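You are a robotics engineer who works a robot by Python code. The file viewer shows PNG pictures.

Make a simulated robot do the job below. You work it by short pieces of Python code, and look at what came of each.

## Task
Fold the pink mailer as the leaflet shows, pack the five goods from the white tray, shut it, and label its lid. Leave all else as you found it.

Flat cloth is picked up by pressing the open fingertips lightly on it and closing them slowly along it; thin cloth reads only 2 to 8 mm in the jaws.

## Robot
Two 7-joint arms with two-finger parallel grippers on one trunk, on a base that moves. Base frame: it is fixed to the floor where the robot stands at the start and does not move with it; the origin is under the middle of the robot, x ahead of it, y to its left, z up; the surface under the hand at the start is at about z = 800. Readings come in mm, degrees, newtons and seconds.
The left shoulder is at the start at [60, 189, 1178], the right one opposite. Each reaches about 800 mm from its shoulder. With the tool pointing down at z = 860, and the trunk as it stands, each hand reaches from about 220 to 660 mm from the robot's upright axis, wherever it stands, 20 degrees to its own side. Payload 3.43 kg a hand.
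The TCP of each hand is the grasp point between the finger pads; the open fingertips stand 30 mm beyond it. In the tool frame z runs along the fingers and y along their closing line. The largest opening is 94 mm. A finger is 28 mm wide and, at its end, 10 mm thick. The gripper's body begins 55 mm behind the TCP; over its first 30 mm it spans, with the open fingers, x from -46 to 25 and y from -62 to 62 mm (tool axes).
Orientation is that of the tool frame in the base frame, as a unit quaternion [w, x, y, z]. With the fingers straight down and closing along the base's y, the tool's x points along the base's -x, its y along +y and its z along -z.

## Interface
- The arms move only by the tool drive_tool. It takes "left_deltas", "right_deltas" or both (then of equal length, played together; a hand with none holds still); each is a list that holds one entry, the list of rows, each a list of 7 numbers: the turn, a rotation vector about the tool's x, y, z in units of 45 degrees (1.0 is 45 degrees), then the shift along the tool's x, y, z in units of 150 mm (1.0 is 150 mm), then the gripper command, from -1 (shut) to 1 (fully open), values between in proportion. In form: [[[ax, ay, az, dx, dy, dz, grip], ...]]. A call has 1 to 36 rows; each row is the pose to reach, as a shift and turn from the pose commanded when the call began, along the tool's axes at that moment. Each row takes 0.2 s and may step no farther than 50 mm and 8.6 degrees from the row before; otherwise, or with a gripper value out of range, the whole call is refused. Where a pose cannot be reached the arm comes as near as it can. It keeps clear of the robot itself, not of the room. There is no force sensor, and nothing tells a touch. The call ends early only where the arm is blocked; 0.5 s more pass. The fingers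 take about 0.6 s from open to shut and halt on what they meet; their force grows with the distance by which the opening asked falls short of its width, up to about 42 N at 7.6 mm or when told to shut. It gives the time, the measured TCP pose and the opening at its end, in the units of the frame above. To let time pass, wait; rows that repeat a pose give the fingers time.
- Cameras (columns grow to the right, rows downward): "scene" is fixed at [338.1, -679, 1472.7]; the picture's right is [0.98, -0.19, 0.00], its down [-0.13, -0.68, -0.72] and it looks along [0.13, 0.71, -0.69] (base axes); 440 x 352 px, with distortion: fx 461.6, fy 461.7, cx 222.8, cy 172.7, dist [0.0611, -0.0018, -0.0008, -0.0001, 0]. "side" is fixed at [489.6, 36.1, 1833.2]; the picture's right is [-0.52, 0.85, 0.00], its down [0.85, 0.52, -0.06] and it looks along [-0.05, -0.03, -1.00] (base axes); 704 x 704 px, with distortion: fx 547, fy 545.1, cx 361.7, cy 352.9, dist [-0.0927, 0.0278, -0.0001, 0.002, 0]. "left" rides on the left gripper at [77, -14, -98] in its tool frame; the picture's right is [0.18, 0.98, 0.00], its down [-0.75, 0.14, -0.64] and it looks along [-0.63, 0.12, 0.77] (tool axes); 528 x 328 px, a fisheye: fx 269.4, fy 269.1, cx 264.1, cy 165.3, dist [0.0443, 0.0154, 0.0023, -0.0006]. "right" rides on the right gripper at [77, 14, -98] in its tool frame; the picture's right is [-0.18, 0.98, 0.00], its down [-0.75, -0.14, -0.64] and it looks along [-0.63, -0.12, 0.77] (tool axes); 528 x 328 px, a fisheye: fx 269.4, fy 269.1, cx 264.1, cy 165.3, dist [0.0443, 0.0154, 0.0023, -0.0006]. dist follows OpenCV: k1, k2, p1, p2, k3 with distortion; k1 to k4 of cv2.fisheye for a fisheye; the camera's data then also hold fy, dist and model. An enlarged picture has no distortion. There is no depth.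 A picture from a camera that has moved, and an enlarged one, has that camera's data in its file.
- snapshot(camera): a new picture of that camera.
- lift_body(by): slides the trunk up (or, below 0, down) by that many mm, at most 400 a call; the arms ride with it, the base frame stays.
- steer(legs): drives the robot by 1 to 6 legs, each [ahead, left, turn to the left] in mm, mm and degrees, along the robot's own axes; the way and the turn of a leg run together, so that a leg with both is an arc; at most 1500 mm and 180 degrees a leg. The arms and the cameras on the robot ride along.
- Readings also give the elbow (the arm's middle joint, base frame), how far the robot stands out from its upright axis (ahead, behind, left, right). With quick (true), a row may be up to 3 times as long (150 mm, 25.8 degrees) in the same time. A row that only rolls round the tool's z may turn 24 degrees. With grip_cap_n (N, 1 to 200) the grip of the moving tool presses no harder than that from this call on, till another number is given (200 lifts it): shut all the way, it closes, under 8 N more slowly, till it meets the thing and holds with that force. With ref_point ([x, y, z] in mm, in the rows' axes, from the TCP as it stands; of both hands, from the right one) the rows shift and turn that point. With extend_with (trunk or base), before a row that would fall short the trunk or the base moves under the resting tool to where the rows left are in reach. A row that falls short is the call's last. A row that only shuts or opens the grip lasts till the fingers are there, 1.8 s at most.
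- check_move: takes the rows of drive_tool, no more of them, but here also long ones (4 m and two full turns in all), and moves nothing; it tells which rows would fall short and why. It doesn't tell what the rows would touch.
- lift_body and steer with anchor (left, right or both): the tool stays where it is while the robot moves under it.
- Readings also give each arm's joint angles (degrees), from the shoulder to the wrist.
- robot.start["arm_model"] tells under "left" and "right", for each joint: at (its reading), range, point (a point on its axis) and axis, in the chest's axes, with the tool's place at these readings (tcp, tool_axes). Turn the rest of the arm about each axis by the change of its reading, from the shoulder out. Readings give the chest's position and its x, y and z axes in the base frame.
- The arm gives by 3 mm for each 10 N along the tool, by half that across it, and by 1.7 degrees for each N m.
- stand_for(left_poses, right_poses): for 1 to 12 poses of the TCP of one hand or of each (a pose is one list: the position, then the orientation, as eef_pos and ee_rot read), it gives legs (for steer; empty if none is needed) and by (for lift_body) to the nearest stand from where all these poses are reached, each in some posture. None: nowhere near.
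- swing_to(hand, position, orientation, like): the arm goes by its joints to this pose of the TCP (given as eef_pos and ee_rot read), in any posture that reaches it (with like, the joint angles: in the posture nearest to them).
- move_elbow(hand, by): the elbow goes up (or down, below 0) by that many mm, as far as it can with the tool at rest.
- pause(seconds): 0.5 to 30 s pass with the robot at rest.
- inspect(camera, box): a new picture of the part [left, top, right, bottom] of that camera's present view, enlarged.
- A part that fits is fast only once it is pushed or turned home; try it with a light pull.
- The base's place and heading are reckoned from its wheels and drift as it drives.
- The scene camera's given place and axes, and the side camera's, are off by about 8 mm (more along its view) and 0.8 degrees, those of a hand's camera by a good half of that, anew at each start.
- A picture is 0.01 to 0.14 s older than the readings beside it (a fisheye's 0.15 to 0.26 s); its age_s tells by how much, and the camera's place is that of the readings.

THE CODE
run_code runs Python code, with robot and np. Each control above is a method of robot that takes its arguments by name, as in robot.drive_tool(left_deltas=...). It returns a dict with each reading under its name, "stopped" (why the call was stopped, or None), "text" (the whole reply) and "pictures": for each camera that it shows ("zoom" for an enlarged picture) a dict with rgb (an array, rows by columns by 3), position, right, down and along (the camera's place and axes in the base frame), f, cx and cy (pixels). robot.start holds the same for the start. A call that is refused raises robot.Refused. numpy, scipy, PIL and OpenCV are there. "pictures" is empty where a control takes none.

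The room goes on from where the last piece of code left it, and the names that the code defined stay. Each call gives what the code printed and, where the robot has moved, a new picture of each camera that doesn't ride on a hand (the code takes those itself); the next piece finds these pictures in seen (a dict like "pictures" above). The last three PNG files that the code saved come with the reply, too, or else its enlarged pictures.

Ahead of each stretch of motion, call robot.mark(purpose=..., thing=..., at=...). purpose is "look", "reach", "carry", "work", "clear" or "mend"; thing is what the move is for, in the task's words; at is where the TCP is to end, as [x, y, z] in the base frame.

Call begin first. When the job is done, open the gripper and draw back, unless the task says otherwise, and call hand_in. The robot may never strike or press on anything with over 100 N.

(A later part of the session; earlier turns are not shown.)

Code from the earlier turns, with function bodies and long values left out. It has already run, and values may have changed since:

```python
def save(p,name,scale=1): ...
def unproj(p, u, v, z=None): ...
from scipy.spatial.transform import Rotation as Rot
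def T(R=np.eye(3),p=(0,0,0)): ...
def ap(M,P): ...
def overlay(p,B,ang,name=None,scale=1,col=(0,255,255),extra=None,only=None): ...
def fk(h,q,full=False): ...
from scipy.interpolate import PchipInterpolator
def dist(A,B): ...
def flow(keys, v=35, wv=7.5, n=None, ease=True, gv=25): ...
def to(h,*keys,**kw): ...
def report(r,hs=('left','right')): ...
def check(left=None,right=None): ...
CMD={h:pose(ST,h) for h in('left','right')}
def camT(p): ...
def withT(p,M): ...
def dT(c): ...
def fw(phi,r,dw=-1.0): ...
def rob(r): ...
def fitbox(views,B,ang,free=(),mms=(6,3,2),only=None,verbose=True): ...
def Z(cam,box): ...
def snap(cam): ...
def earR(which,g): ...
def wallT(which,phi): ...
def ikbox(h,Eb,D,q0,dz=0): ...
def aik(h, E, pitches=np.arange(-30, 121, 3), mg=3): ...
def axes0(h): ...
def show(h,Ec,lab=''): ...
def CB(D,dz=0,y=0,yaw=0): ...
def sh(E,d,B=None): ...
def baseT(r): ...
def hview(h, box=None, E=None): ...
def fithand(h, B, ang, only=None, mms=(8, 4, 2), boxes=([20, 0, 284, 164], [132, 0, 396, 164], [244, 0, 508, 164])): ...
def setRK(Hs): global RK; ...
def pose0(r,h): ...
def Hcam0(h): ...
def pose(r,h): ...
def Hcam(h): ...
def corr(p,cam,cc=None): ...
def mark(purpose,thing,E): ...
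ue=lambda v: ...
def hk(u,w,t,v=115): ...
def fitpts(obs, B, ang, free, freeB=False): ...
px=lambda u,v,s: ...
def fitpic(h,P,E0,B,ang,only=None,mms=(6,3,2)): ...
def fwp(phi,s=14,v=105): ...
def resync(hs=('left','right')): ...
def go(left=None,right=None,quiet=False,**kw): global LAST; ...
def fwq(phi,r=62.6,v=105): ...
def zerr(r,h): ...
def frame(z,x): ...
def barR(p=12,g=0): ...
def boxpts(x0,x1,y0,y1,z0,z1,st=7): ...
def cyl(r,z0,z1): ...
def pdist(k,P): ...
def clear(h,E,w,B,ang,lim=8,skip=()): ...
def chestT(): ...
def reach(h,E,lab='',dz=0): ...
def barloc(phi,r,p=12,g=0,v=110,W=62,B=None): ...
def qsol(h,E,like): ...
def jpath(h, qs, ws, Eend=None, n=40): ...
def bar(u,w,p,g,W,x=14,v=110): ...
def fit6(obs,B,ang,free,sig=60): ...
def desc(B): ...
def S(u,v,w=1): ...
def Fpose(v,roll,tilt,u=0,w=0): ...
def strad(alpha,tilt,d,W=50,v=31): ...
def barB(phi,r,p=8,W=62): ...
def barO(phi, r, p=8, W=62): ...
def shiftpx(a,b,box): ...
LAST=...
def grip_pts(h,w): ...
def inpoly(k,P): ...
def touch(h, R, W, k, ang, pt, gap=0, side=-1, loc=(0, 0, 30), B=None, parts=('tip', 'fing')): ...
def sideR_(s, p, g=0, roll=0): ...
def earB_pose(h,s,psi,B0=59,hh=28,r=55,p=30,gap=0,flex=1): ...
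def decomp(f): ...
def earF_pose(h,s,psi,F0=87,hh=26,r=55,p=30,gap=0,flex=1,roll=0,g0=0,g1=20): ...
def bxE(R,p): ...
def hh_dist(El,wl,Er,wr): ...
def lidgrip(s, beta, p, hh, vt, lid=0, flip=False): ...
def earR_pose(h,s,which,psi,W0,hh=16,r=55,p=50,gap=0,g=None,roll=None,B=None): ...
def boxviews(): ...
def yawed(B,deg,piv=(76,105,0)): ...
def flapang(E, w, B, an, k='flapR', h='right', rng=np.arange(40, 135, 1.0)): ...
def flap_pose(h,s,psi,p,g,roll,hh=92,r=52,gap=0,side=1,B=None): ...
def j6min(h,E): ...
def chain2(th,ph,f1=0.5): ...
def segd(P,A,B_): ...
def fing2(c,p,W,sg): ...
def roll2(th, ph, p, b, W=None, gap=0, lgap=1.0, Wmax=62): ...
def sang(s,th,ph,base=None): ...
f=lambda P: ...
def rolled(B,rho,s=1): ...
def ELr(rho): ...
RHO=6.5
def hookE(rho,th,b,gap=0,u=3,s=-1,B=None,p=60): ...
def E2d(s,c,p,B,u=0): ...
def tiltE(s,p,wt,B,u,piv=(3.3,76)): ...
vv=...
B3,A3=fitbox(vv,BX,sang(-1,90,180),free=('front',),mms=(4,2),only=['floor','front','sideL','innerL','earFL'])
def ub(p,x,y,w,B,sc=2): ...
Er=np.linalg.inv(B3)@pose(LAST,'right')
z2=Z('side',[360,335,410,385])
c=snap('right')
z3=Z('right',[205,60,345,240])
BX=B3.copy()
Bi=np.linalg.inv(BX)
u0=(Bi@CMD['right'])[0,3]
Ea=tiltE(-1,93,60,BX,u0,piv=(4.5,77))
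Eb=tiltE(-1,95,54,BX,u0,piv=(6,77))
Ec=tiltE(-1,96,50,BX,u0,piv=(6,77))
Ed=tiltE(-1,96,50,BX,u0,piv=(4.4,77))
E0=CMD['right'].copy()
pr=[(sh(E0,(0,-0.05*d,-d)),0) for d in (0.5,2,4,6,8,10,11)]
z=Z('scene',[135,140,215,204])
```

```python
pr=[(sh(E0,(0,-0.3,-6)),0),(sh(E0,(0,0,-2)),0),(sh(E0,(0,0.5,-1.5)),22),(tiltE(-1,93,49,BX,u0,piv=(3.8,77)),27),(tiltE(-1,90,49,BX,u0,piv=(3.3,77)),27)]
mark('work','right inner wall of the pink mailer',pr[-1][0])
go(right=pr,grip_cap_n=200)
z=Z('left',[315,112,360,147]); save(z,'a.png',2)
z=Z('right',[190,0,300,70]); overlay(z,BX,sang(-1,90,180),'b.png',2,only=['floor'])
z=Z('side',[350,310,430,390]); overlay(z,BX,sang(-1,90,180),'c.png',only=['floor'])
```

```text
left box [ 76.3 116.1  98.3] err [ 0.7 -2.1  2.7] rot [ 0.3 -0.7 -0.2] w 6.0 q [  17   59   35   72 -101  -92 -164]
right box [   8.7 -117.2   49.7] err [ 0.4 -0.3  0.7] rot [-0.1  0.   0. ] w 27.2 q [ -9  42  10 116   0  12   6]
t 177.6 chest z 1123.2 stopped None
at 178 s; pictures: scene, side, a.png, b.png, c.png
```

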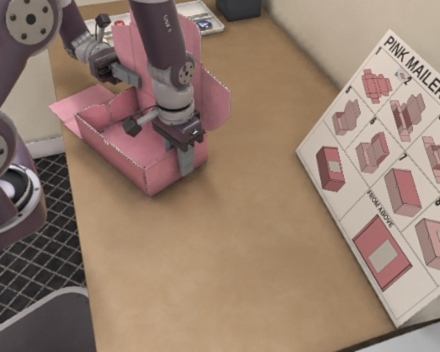

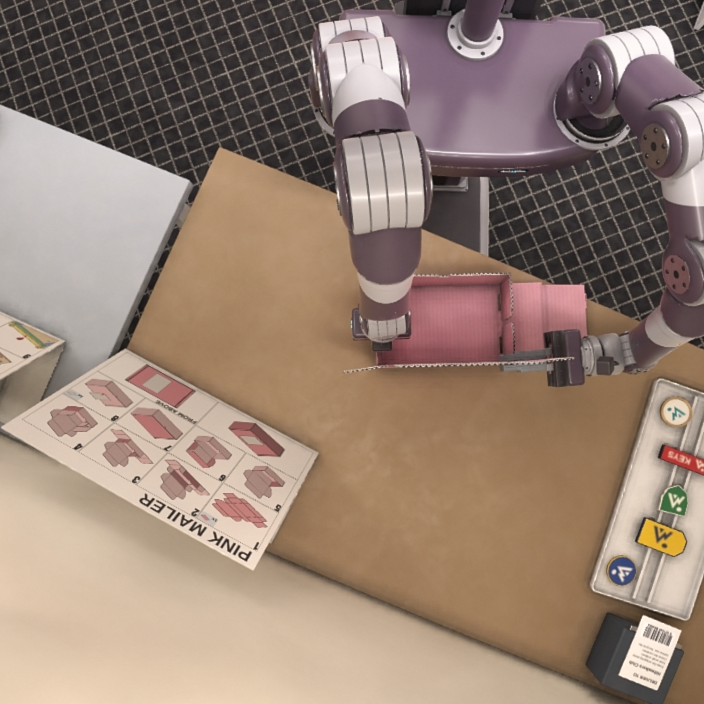

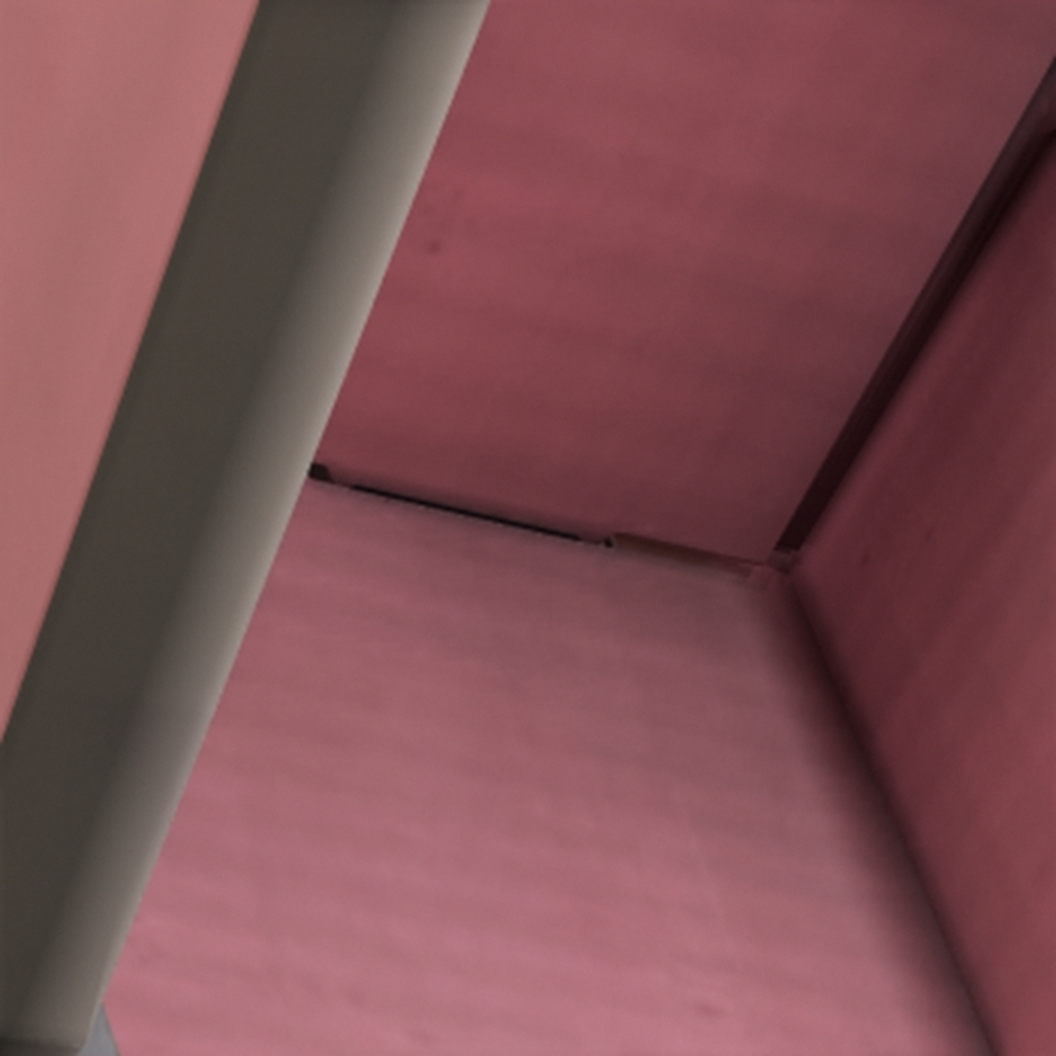

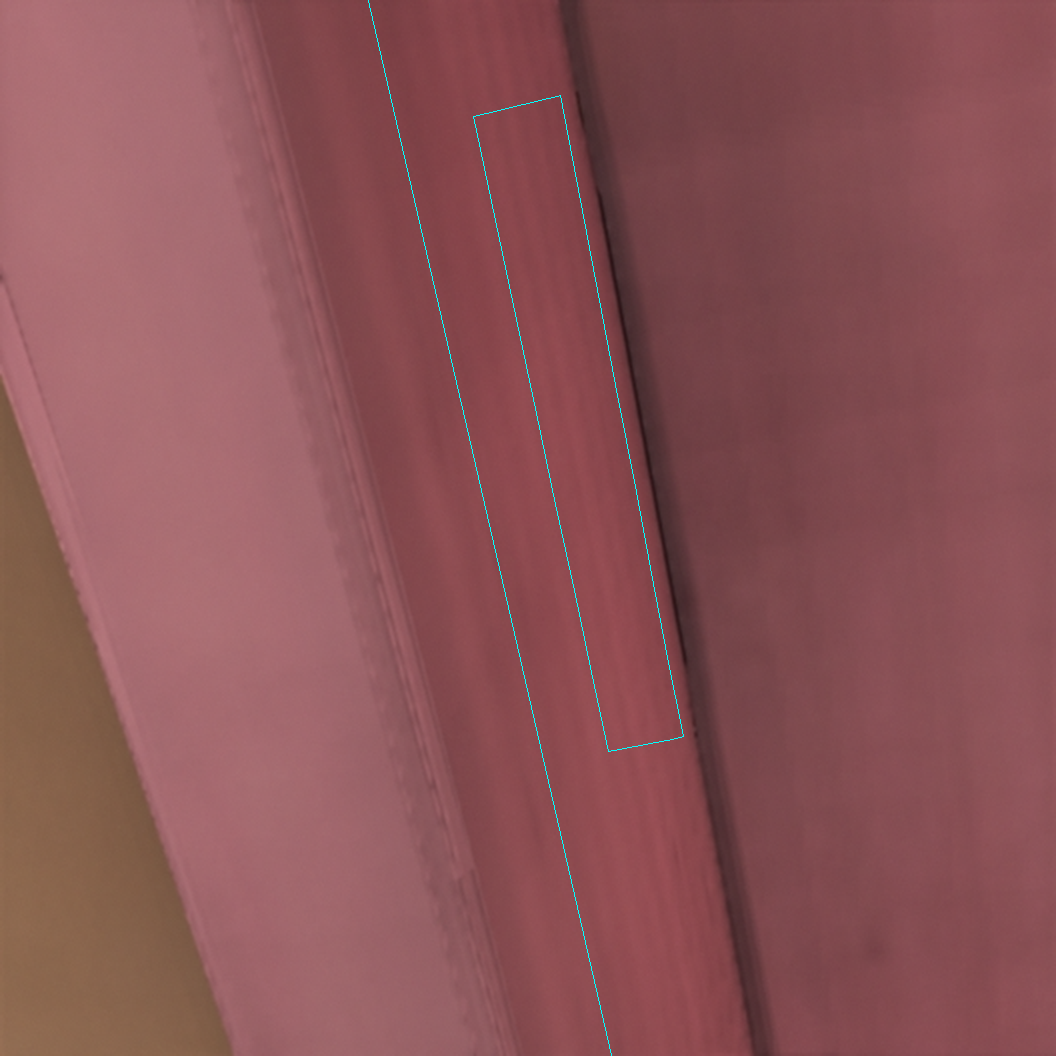

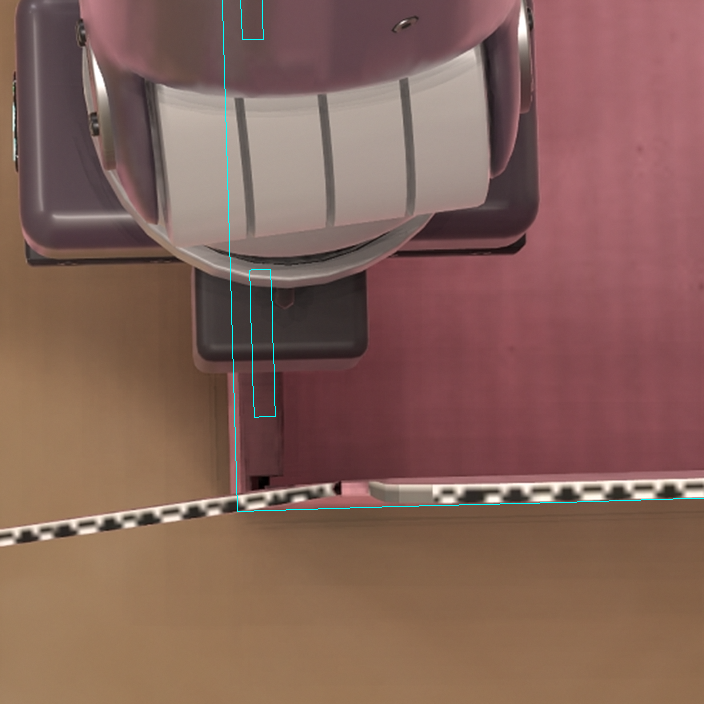

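```python
ANG=sang(-1,90,180); 
vv=[Z('side',[440,260,560,380]),Z('side',[490,260,610,380]),Z('side',[350,260,460,370]),Z('scene',[30,60,170,172]),Z('scene',[100,110,240,222])]
B3,A3=fitbox(vv,BX,ANG,free=('front',),mms=(4,2),only=['floor','front','sideL','innerL','earFL'])
print((Bi@B3).round(3)[:3]); ANG.update(front=A3['front'])
Eh=hookE(RHO,-2,52,u=3,s=1); EpreL=sh(Eh,(0,27,2)); print((Bi@EpreL).round(2))
reach('left',EpreL,'pre'); reach('left',sh(EpreL,(0,0,60)),'pre+60'); reach('left',E2d(1,(3.3,50),95,BX,3),'end')
o=aik('left',np.linalg.inv(chestT())@sh(EpreL,(0,0,60)))
for x in o:
    if x[1][5]>0: print(x[0],x[1].round())
print([ (j['range']) for j in robot.start['arm_model']['left']['joints']] if 'joints' in robot.start['arm_model']['left'] else robot.start['arm_model']['left'])
```

```text
fit [315.36 103.12  32.57  86.57] n 118 med 0.5
[[ 1.    0.    0.   -0.4 ]
 [-0.    1.    0.    0.15]
 [ 0.    0.    1.    0.  ]]
[[ -1.     0.    -0.     3.  ]
 [  0.     0.87  -0.5  315.73]
 [  0.    -0.5   -0.87  41.65]
 [  0.     0.     0.     1.  ]]
   pre  | pos p21..36 [ 43  39 -71]>[ 34  51 -58] | neg7+ p21..45 [-137  -39  109]>[-150  -58  128]
   pre+60  | pos p27..36 [ 39  43 -65]>[ 34  51 -58] | neg7+ p27..51 [-141  -43  115]>[-151  -63  131]
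   end  | pos p21..42 [-17  16  38]>[-8 37 28]
27 [ 34.  47.  -3. 117.  39.  43. -65.]
30 [ 34.  33.  23. 101.  37.  46. -63.]
33 [ 34.  26.  37.  92.  35.  48. -60.]
36 [ 34.  20.  48.  84.  34.  51. -58.]
{'at': [24.29, 32.72, 17.59, 93.6, 0.01, 36.06, -24.3], 'range': [[-129.0, 129.0], [-18.0, 155.0], [-26.0, 95.0], [2.0, 147.0], [-164.0, 164.0], [-115.0, 55.0], [-172.0, 172.0]], 'point': [[58.3, 187.7, -99.3], [58.2, 187.6, 0.7], [136.2, 222.7, 134.4], [267.6, 282.0, 209.4], [339.7, 314.5, 160.0], [438.7, 359.3, 11.6], [438.9, 359.3, -58.4]], 'axis': [[-0.0015, -0.0011, 1.0], [-0.4113, 0.9115, 0.0004], [-0.4113, 0.9115, 0.0004], [-0.4113, 0.9115, 0.0004], [-0.5382, -0.2432, 0.8069], [-0.4114, 0.9114, 0.0002], [-0.0021, -0.0012, 1.0]], 'slides': [False, False, False, False, False, False, False], 'tcp': [439.1, 359.5, -193.4], 'tool_axes': [[-1.0, 0.0001, -0.0021], [0.0001, 1.0, 0.0012], [0.0021, 0.0012, -1.0]]}
at 178 s; pictures: 537_zoom.png, 538_zoom.png, 539_zoom.png
```

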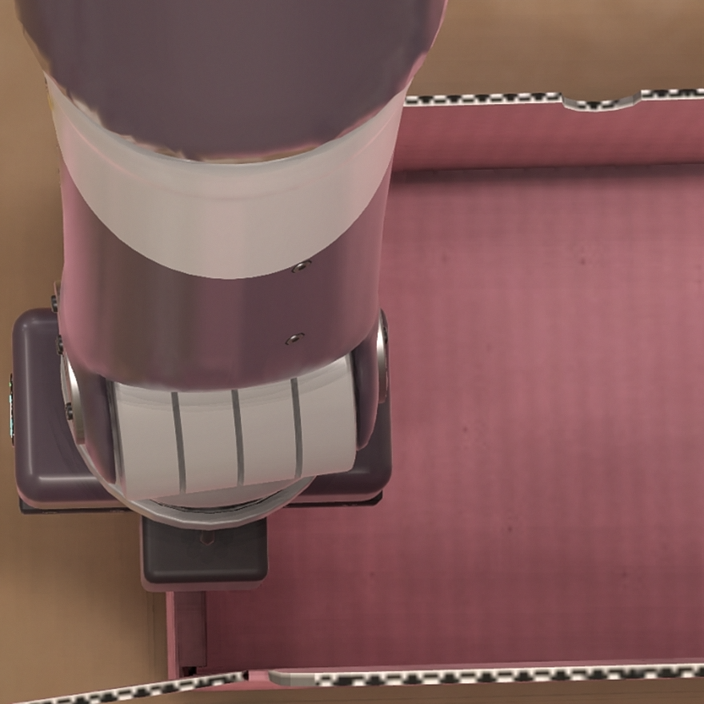

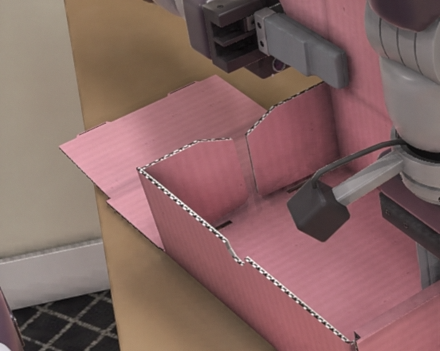

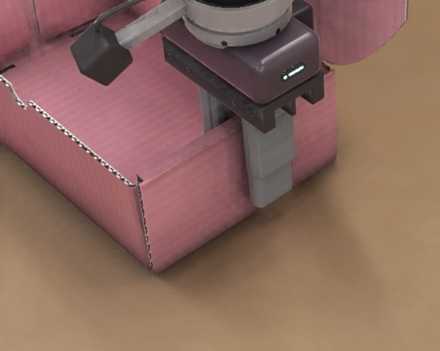

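```python
q0=np.array(LAST['left_joint angles'])
Eret=bxE(sideR_(1,12,3,-6),(72,235,112))
qret=qsol('left',Eret,q0); print(qret.round())
Eup=sh(EpreL,(0,8,70))
qup=qsol('left',Eup,[34,40,10,109,38,44,-64]); print(qup.round())
C=chestT()
def trace(h,Q,n=16,w=0):
    Q=np.array(Q); s=np.r_[0,np.cumsum(np.linalg.norm(np.diff(Q,axis=0),axis=1))]
    for q in PchipInterpolator(s,Q)(np.linspace(0,s[-1],n)):
        E=C@fk(h,q); D=Bi@E
        print(q.round().astype(int),D[:3,3].round(),'z',D[:3,2].round(2),'x',D[:3,0].round(2),clear(h,E,w,BX,ANG,lim=40))
trace('left',[qret,qup])
```

```text
[  31.   59.   27.   67. -123.  -93. -151.]
[ 35.  39.   9. 109.  36.  46. -63.]
[  31   59   27   67 -123  -93 -151] [ 72. 235. 112.] z [-0.05 -0.98 -0.21] x [ 0.09 -0.21  0.97] tip+/flapL 33, tip-/flapL 33
[  31   58   26   69 -112  -83 -145] [117. 243. 108.] z [ 0.18 -0.94 -0.27] x [ 0.21 -0.23  0.95] 
[  31   56   25   72 -102  -74 -139] [159. 262. 106.] z [ 0.4  -0.85 -0.33] x [ 0.34 -0.19  0.92] 
[  32   55   24   75  -91  -65 -133] [193. 292. 104.] z [ 0.59 -0.71 -0.39] x [ 0.47 -0.09  0.88] 
[  32   54   22   78  -80  -56 -127] [216. 329. 101.] z [ 0.72 -0.53 -0.45] x [0.57 0.08 0.82] 
[  32   52   21   81  -70  -46 -122] [226. 369.  97.] z [ 0.79 -0.34 -0.51] x [0.61 0.29 0.74] 
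[  33   51   20   84  -59  -37 -116] [223. 408.  91.] z [ 0.8  -0.14 -0.59] x [0.57 0.51 0.64] 
[  33   50   19   86  -49  -28 -110] [207. 442.  83.] z [ 0.74  0.02 -0.67] x [0.45 0.72 0.53] 
[  33   48   18   89  -38  -19 -104] [180. 467.  75.] z [ 0.64  0.14 -0.75] x [0.27 0.88 0.4 ] 
[ 33  47  16  92 -27  -9 -98] [147. 479.  67.] z [ 0.5   0.21 -0.84] x [0.03 0.96 0.26] tip+/table 39, tip-/table 34
[ 34  46  15  95 -17   0 -92] [110. 478.  61.] z [ 0.36  0.21 -0.91] x [-0.23  0.96  0.13] tip+/table 33, tip-/table 29
[ 34  44  14  98  -6   9 -86] [ 74. 464.  58.] z [ 0.21  0.15 -0.97] x [-0.48  0.88  0.03] tip+/table 30, tip-/table 27
[ 34  43  13 101   4  18 -81] [ 43. 438.  61.] z [ 0.09  0.03 -1.  ] x [-0.7   0.71 -0.04] tip+/table 31, tip-/table 30
[ 35  42  11 104  15  27 -75] [ 20. 404.  70.] z [ 0.01 -0.13 -0.99] x [-0.87  0.49 -0.08] tip+/table 39
[ 35  40  10 106  26  37 -69] [  7. 364.  87.] z [-0.02 -0.31 -0.95] x [-0.97  0.24 -0.06] 
[ 35  39   9 109  36  46 -63] [  3. 324. 112.] z [ 0.   -0.5  -0.87] x [-1.  0. -0.]
at 178 s; pictures: none, as the robot has not moved
```

```python
best=None
for j1 in (28,34,40):
  for j2 in (20,28,36):
    for j3 in (10,20,30):
      for j4 in (95,105,115,125):
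        qm=np.array([j1,j2,j3,j4,-35,-15,-105.])
        Q=np.array([qret,qm,qup]); s=np.r_[0,np.cumsum(np.linalg.norm(np.diff(Q,axis=0),axis=1))]
        P=np.array([(Bi@C@fk('left',q))[:3,3] for q in PchipInterpolator(s,Q)(np.linspace(0,s[-1],14))])
        L=np.linalg.norm(np.diff(P,axis=0),axis=1).sum()
        cost=L+8*max(0,108-P[:,2].min())+8*max(0,232-P[:,1].min())
        if best is None or cost<best[0]: best=(cost,L,qm)
print(best); qm=best[2]; trace('left',[qret,qm,qup])
```

```text
(np.float64(427.25937020438494), np.float64(427.25937020438494), array([  34.,   20.,   20.,  125.,  -35.,  -15., -105.]))
[  31   59   27   67 -123  -93 -151] [ 72. 235. 112.] z [-0.05 -0.98 -0.21] x [ 0.09 -0.21  0.97] tip+/flapL 33, tip-/flapL 33
[  31   51   27   78 -113  -84 -146] [ 93. 232. 138.] z [ 0.16 -0.95 -0.26] x [ 0.22 -0.22  0.95] tip+/flapL 24, tip-/flapL 31
[  32   43   26   89 -103  -75 -141] [108. 238. 156.] z [ 0.35 -0.88 -0.32] x [ 0.38 -0.18  0.91] 
[  32   37   26   98  -93  -66 -136] [116. 251. 166.] z [ 0.52 -0.76 -0.4 ] x [ 0.52 -0.09  0.85] 
[  33   31   25  106  -83  -57 -131] [116. 273. 169.] z [ 0.63 -0.6  -0.49] x [0.64 0.06 0.76] 
[  33   27   24  113  -73  -48 -126] [107. 299. 166.] z [ 0.69 -0.43 -0.58] x [0.71 0.25 0.66] 
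[  33   24   23  119  -63  -39 -120] [ 90. 328. 160.] z [ 0.69 -0.25 -0.68] x [0.7  0.46 0.55] 
[  34   21   22  123  -52  -30 -115] [ 67. 356. 152.] z [ 0.64 -0.08 -0.76] x [0.6  0.67 0.43] 
[  34   20   21  125  -42  -21 -109] [ 41. 381. 143.] z [ 0.54  0.05 -0.84] x [0.43 0.84 0.33] 
[  34   20   20  125  -31  -12 -103] [ 16. 400. 136.] z [ 0.42  0.13 -0.9 ] x [0.19 0.96 0.23] 
[ 34  21  18 125 -20  -2 -97] [ -9. 409. 128.] z [ 0.28  0.15 -0.95] x [-0.09  0.99  0.13] 
[ 35  23  17 124  -9   7 -90] [-31. 405. 120.] z [ 0.14  0.11 -0.98] x [-0.38  0.92  0.05] 
[ 35  25  15 122   2  17 -84] [-45. 391. 114.] z [ 0.03  0.01 -1.  ] x [-0.64  0.77 -0.01] 
[ 35  29  13 119  13  26 -77] [-45. 370. 110.] z [-0.04 -0.15 -0.99] x [-0.84  0.54 -0.04] 
[ 35  33  11 115  25  36 -70] [-29. 346. 109.] z [-0.05 -0.32 -0.95] x [-0.96  0.27 -0.04] 
[ 35  39   9 109  36  46 -63] [  3. 324. 112.] z [ 0.   -0.5  -0.87] x [-1.  0. -0.]
at 178 s; pictures: none, as the robot has not moved
```

```python
BX=B3.copy(); Bi=np.linalg.inv(BX)
Q=np.array([qret,qm,qup]); s=np.r_[0,np.cumsum(np.linalg.norm(np.diff(Q,axis=0),axis=1))]
qs=PchipInterpolator(s,Q)(np.linspace(0,s[-1],16))
EL=CMD['left'].copy(); EL1=sh(EL,(0.7,-2,2.7))
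k=[(sh(EL1,(0,45,1)),30),(sh(EL1,(0,95,6))@T(np.eye(3)),28)]+[(C@fk('left',q),w_) for q,w_ in zip(qs[1:8],(22,16,10,5,0,0,0))]
pl=[(EL,0),(EL,0),(EL1,0),(EL1,16),(EL1,30)]+flow([(EL1,30)]+k,v=40,wv=8.2)
for E,w in pl[4:]: print((Bi@E)[:3,3].round(),round(w),clear('left',E,w,BX,ANG,lim=9))
ERh=sh(CMD['right'],(0,0,0))
pr=[(ERh,0)]*3+[(sh(ERh,(0,0,-1.5)),0)]
check(left=pl,right=pr)
mark('clear','lid edge of the pink mailer',pl[-1][0])
go(left=pl,right=pr)
overlay(Z('side',[330,220,630,520]),BX,ANG,'b.png')
```

```text
[ 76. 116.  98.] 30 fing-/flapL 9, rail/flapL 5
[ 76. 139.  99.] 30 
[ 76. 179. 100.] 29 
[ 77. 213. 105.] 28 
[ 85. 224. 119.] 25 
[ 92. 231. 136.] 23 
[ 99. 235. 146.] 20 
[107. 237. 155.] 17 
[111. 243. 161.] 14 
[115. 250. 166.] 11 
[117. 258. 168.] 8 
[116. 268. 169.] 6 
[114. 278. 169.] 4 
[110. 290. 168.] 2 
[105. 302. 166.] 0 
[ 98. 315. 163.] 0 
[ 89. 327. 160.] 0 
[ 80. 340. 157.] 0 
[ 70. 352. 153.] 0 
[ 66. 356. 152.] 0 
24 rows: every row is in reach
left box [ 66.3 356.4 150.7] err [ 0.3  0.1 -0.9] rot [ 0.  -0.1 -0.2] w 0.1 q [  34   11   38  113  -57  -28 -109]
right box [   9.6 -117.    49.6] err [0.6 0.1 2.1] rot [-0. -0.  0.] w 12.9 q [ -9  42  10 116   0  13   6]
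t 183.3 chest z 1123.1 stopped None
at 183 s; pictures: scene, side, b.png
```

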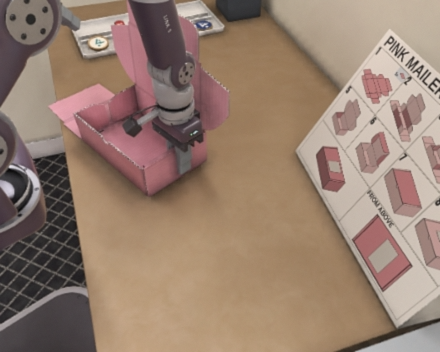

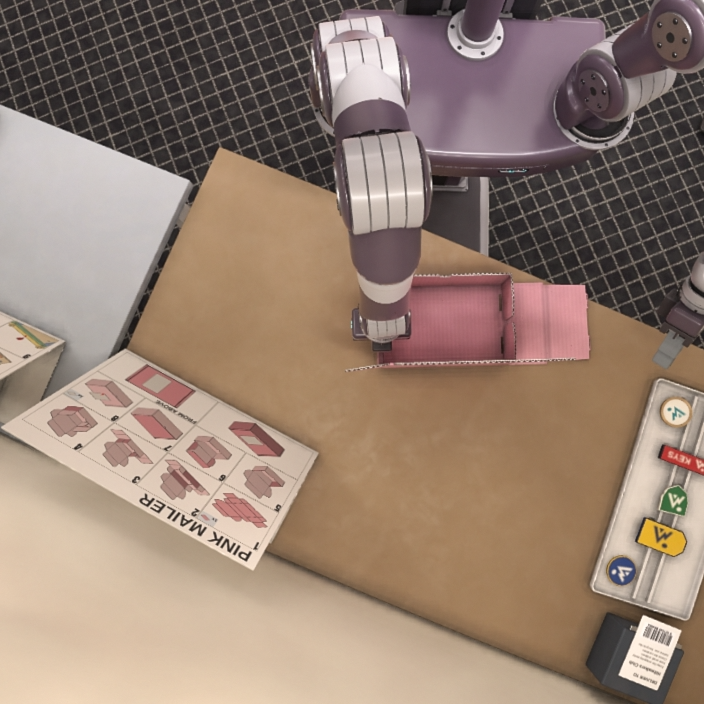

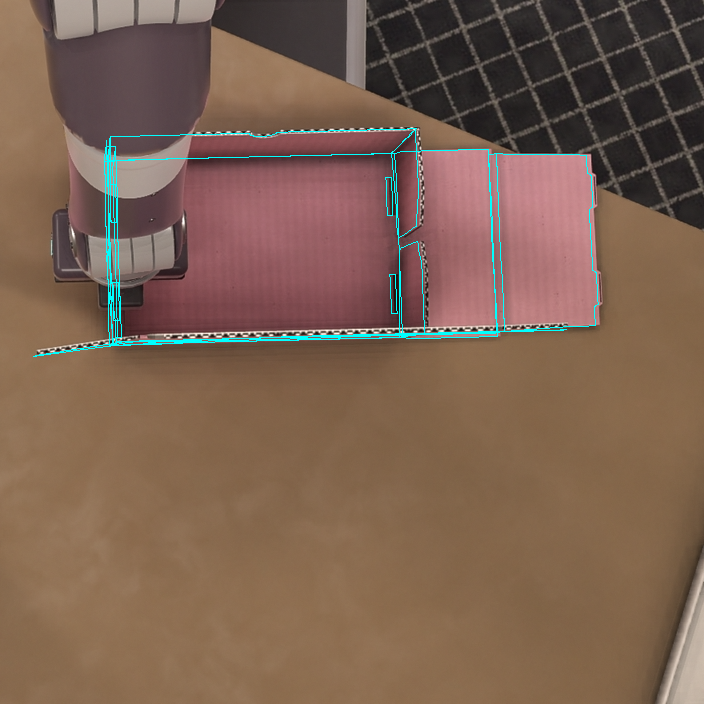

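```python
def swing(h,E,like=None):
    Er=np.linalg.inv(RK)@E; q=Rot.from_matrix(Er[:3,:3]).as_quat()
    kw=dict(hand=h,position=[float(x) for x in Er[:3,3]],orientation=[float(q[3]),float(q[0]),float(q[1]),float(q[2])])
    if like is not None: kw['like']=[float(x) for x in like]
    r=robot.swing_to(**kw); global LAST; LAST=r; CMD[h]=E.copy(); report(r); return r
Eup=sh(EpreL,(0,6,55)); qup=qsol('left',Eup,[34,35,18,105,38,44,-64])
trace('left',[LAST['left_joint angles'],qup],n=8)
mark('reach','left side wall of the pink mailer',Eup)
r=swing('left',Eup,qup)
vv=[Z('side',[440,260,560,380]),Z('side',[490,260,610,380]),Z('side',[350,260,460,370]),Z('scene',[30,60,170,172]),Z('scene',[100,110,240,222])]
B3,A3=fitbox(vv,BX,ANG,free=('front','back','lid','sideL','earFL','earBL'),mms=(4,2))
overlay(snap('left'),B3,A3,'a.png',2); overlay(vv[3],B3,A3,'b.png',2); overlay(snap('right'),B3,A3,'c.png',2)
```

```text
[  34   11   38  113  -57  -28 -109] [ 64. 355. 153.] z [ 0.65 -0.08 -0.76] x [0.6  0.67 0.44] 
[  34   15   34  112  -44  -18 -103] [ 55. 395. 135.] z [ 0.55  0.08 -0.83] x [0.37 0.87 0.32] 
[ 34  19  31 111 -30  -8 -96] [ 35. 420. 117.] z [ 0.4   0.16 -0.9 ] x [0.06 0.98 0.2 ] 
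[ 34  23  28 110 -17   3 -90] [ 12. 427. 101.] z [ 0.23  0.16 -0.96] x [-0.27  0.96  0.09] 
[ 34  27  24 109  -3  13 -83] [ -8. 416.  89.] z [ 0.09  0.07 -0.99] x [-0.57  0.82  0.01] 
[ 35  31  21 108  10  24 -77] [-18. 391.  83.] z [-0.01 -0.09 -1.  ] x [-0.81  0.58 -0.04] 
[ 35  35  18 107  24  34 -71] [-15. 357.  85.] z [-0.04 -0.29 -0.96] x [-0.96  0.29 -0.05] 
[ 35  39  14 106  37  45 -64] [  3. 322.  97.] z [ 0.   -0.5  -0.87] x [-1. -0.  0.] 
left box [  3.2 321.6  97.1] err [ 0.6 -0.   0.4] rot [-0.1  0.   0.2] w 0.1 q [ 35  37  16 105  37  44 -64]
right box [   9.3 -116.9   49.6] err [0.3 0.1 2.1] rot [-0. -0.  0.] w 12.9 q [ -9  40  14 113   0  13   6]
t 186.1 chest z 1124.2 stopped None
fit [313.94 104.94  32.71  86.58  90.14  -2.32   0.85  88.63  87.67] n 220 med 0.31
at 186 s; pictures: scene, side, a.png, b.png, c.png
```

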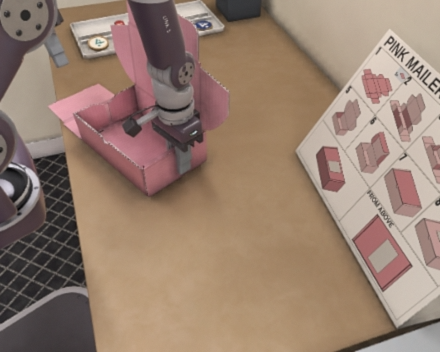

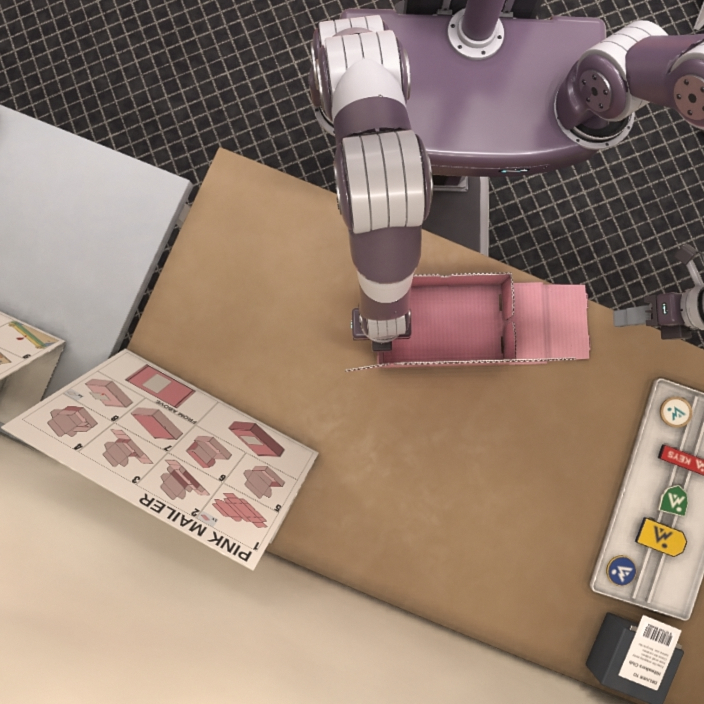

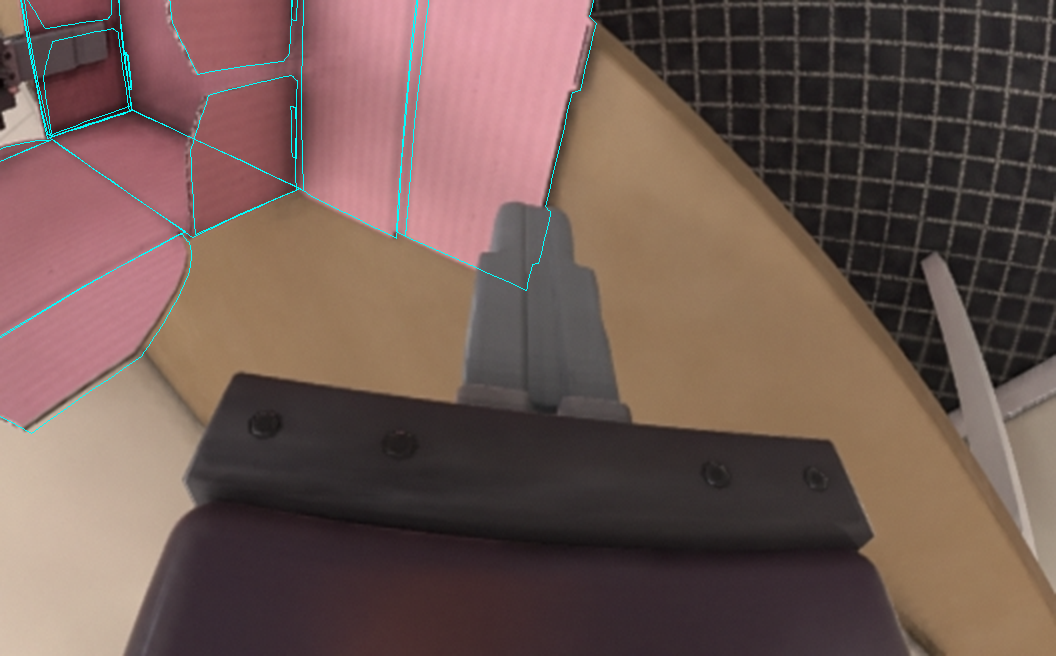

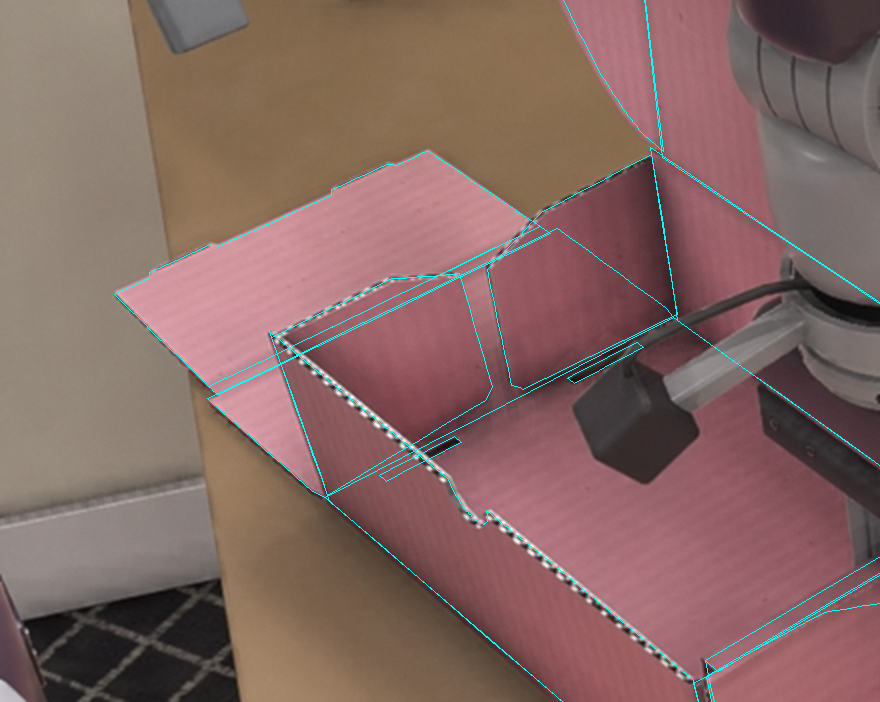

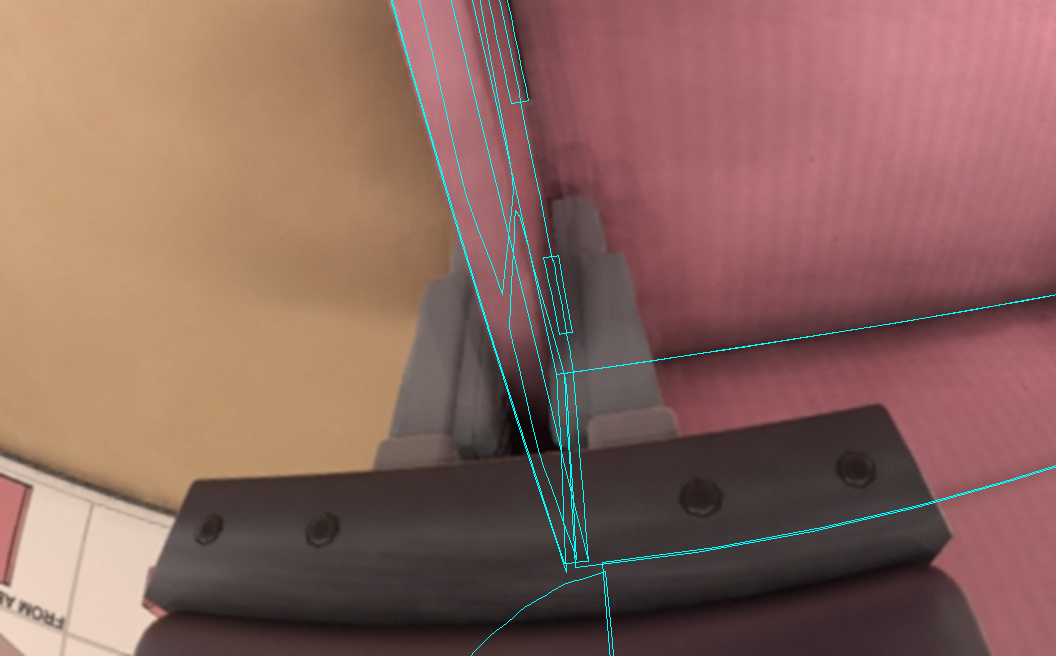

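```python
BX=BX@T(np.eye(3),(0,1,0)); Bi=np.linalg.inv(BX); ANG.update({k:A3[k] for k in ('front','back','lid','earFL','earBL')})
ERflat=CMD['right'].copy()
def ERr(rho): return rolled(BX,rho,-1)@Bi@ERflat
Eh=hookE(RHO,-2,52,u=1,s=1); EpreL=sh(Eh,(0,27,2))
pr=to('right',(ERr(7.2),0),n=6); pl=to('left',(EpreL,0),n=6)
check(left=pl,right=pr)
mark('reach','left side wall of the pink mailer',EpreL)
go(left=pl,right=pr)
Br=rolled(BX,RHO,-1); A=dict(ANG,sideL=-1.5)
overlay(snap('left'),Br,A,'a.png',2); overlay(Z('scene',[30,40,170,152]),Br,A,'b.png',2); overlay(Z('side',[440,240,640,440]),Br,A,'c.png')
```

```text
6 rows: every row is in reach
left box [  1.4 315.1  41.6] err [ 0.4 -0.6 -0.1] rot [-0.1  0.1  0.2] w 0.1 q [ 35  44  20 101  42  39 -70]
right box [  10.1 -122.6   48.9] err [1.  1.6 1.5] rot [-0.2 -0.1  0.1] w 12.9 q [ -4  37  20 110  29  15 -28]
t 187.8 chest z 1124.2 stopped None
at 188 s; pictures: scene, side, a.png, b.png, c.png
```

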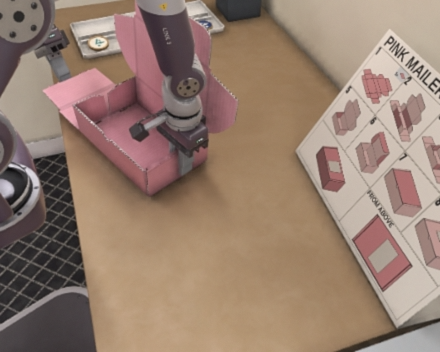

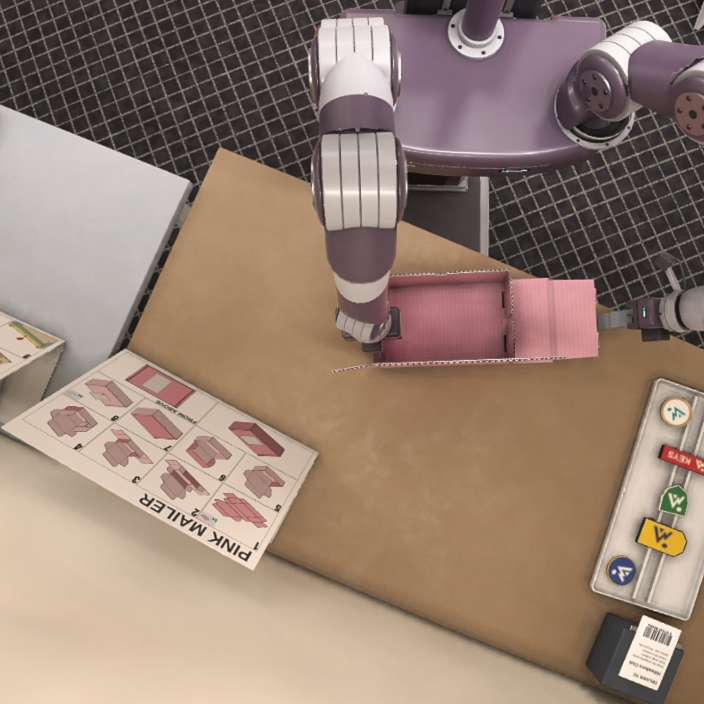

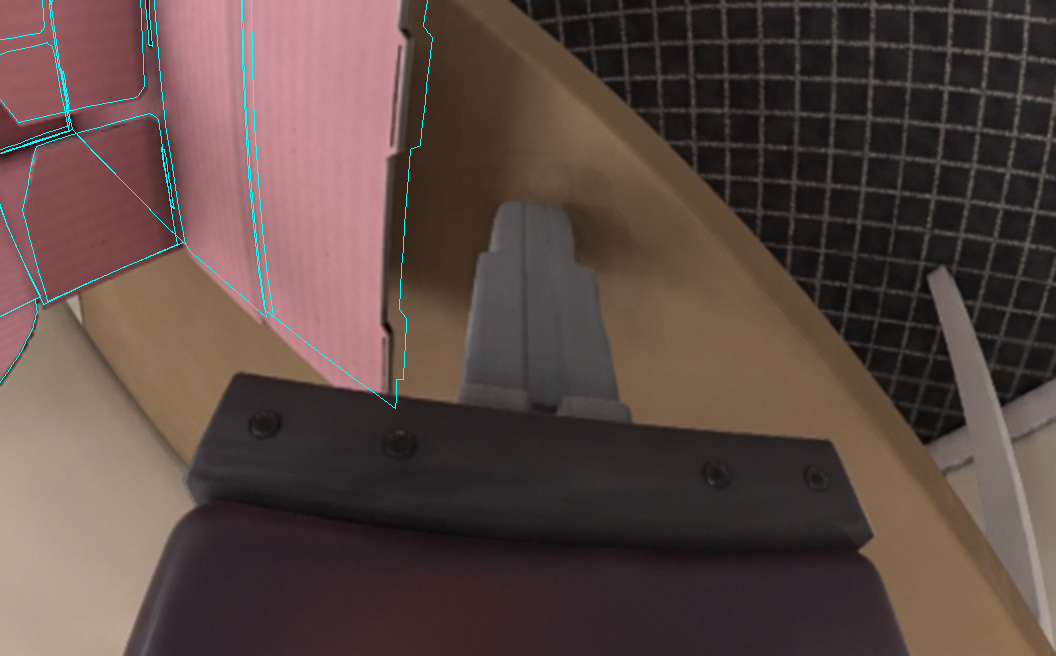

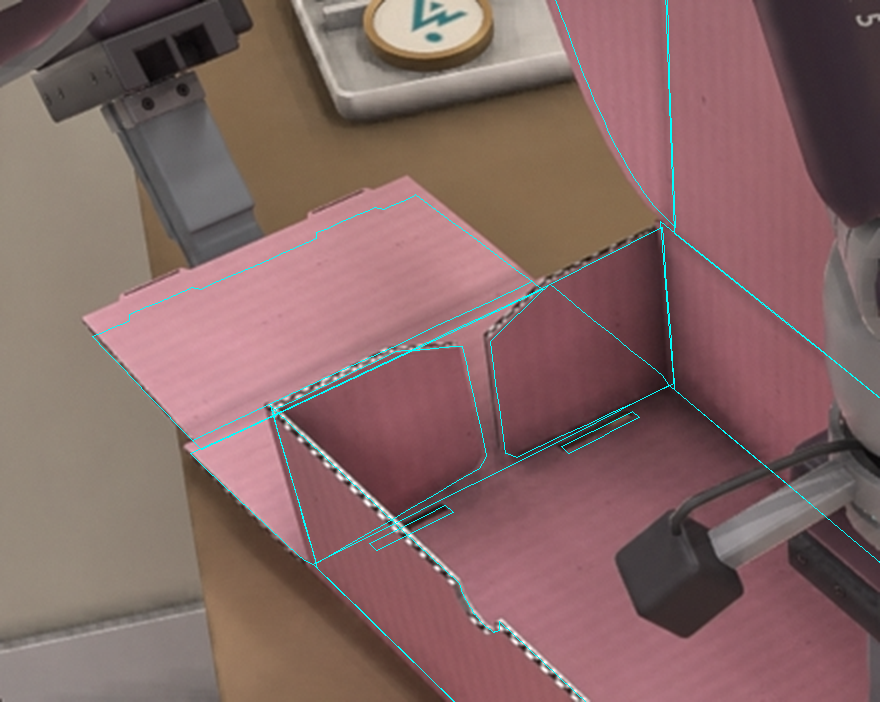

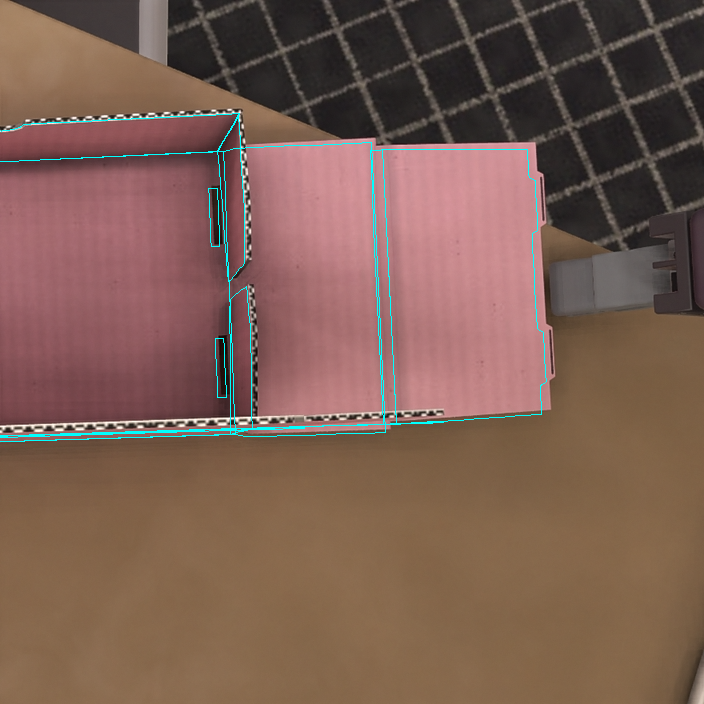

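```python
seq=[(7.0,0,50),(6.7,3,50),(6.1,6.5,50),(5.2,10.5,50),(4.2,15,50),(3.1,19.5,50),(2,24,50),(1,29,49.5),(0.3,34,49),(0,40,49),(0,47,48.5),(0,54,48)]
Eh=hookE(7.0,0,50,u=1,s=1)
pl=to('left',(Eh,0),v=12); n0=len(pl)
pl=pl+[(hookE(r_,t_,b_,u=1,s=1),0) for r_,t_,b_ in seq[1:]]
pr=[(CMD['right'],0)]*n0+[(ERr(r_*7.2/7),0) for r_,t_,b_ in seq[1:]]
PL=[(61,0,60,48,0),(68,0,60,47,0),(76,0,60,47,0),(83,0,60,46,0),(90,0,60,46,4),(91,10,60,46,12),(91,20,60,46,21),(91,30,60,46.5,30),(91,40,60,47,40),(91,50,60,47.5,48),(91,60,60,48,56),(91,70,60,49,61),(91,80,60,50,65),(91,90,60,51,68),(91,100,60,52,68)]
for th,ph,p,b,W in PL:
    c,W=roll2(th,ph,p,b,W); pl.append((E2d(1,c,p,BX,u=1),W))
print(min(hh_dist(E,w,CMD['right'],13)[0] for E,w in pl[-3:]))
check(left=pl,right=pr)
mark('work','left side wall of the pink mailer',pl[-1][0])
go(left=pl,right=pr)
A=sang(1,90,98)
overlay(Z('side',[400,240,580,420]),BX,A,'b.png'); overlay(snap('left'),BX,A,'a.png',2); overlay(Z('scene',[40,50,200,178]),BX,A,'c.png',2)
```

```text
140.4
30 rows: every row is in reach
left box [  0.4 106.   81.4] err [-0.6 -0.8 -0.1] rot [0.4 0.1 0.3] w 68.0 q [  0  28  30 111  73  31 -67]
right box [   9.5 -117.5   49.3] err [0.4 0.5 1.8] rot [ 0.1 -0.   0.2] w 12.9 q [ -9  40  13 114   0  13   6]
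t 194.2 chest z 1124.9 stopped None
at 194 s; pictures: scene, side, b.png, a.png, c.png
```

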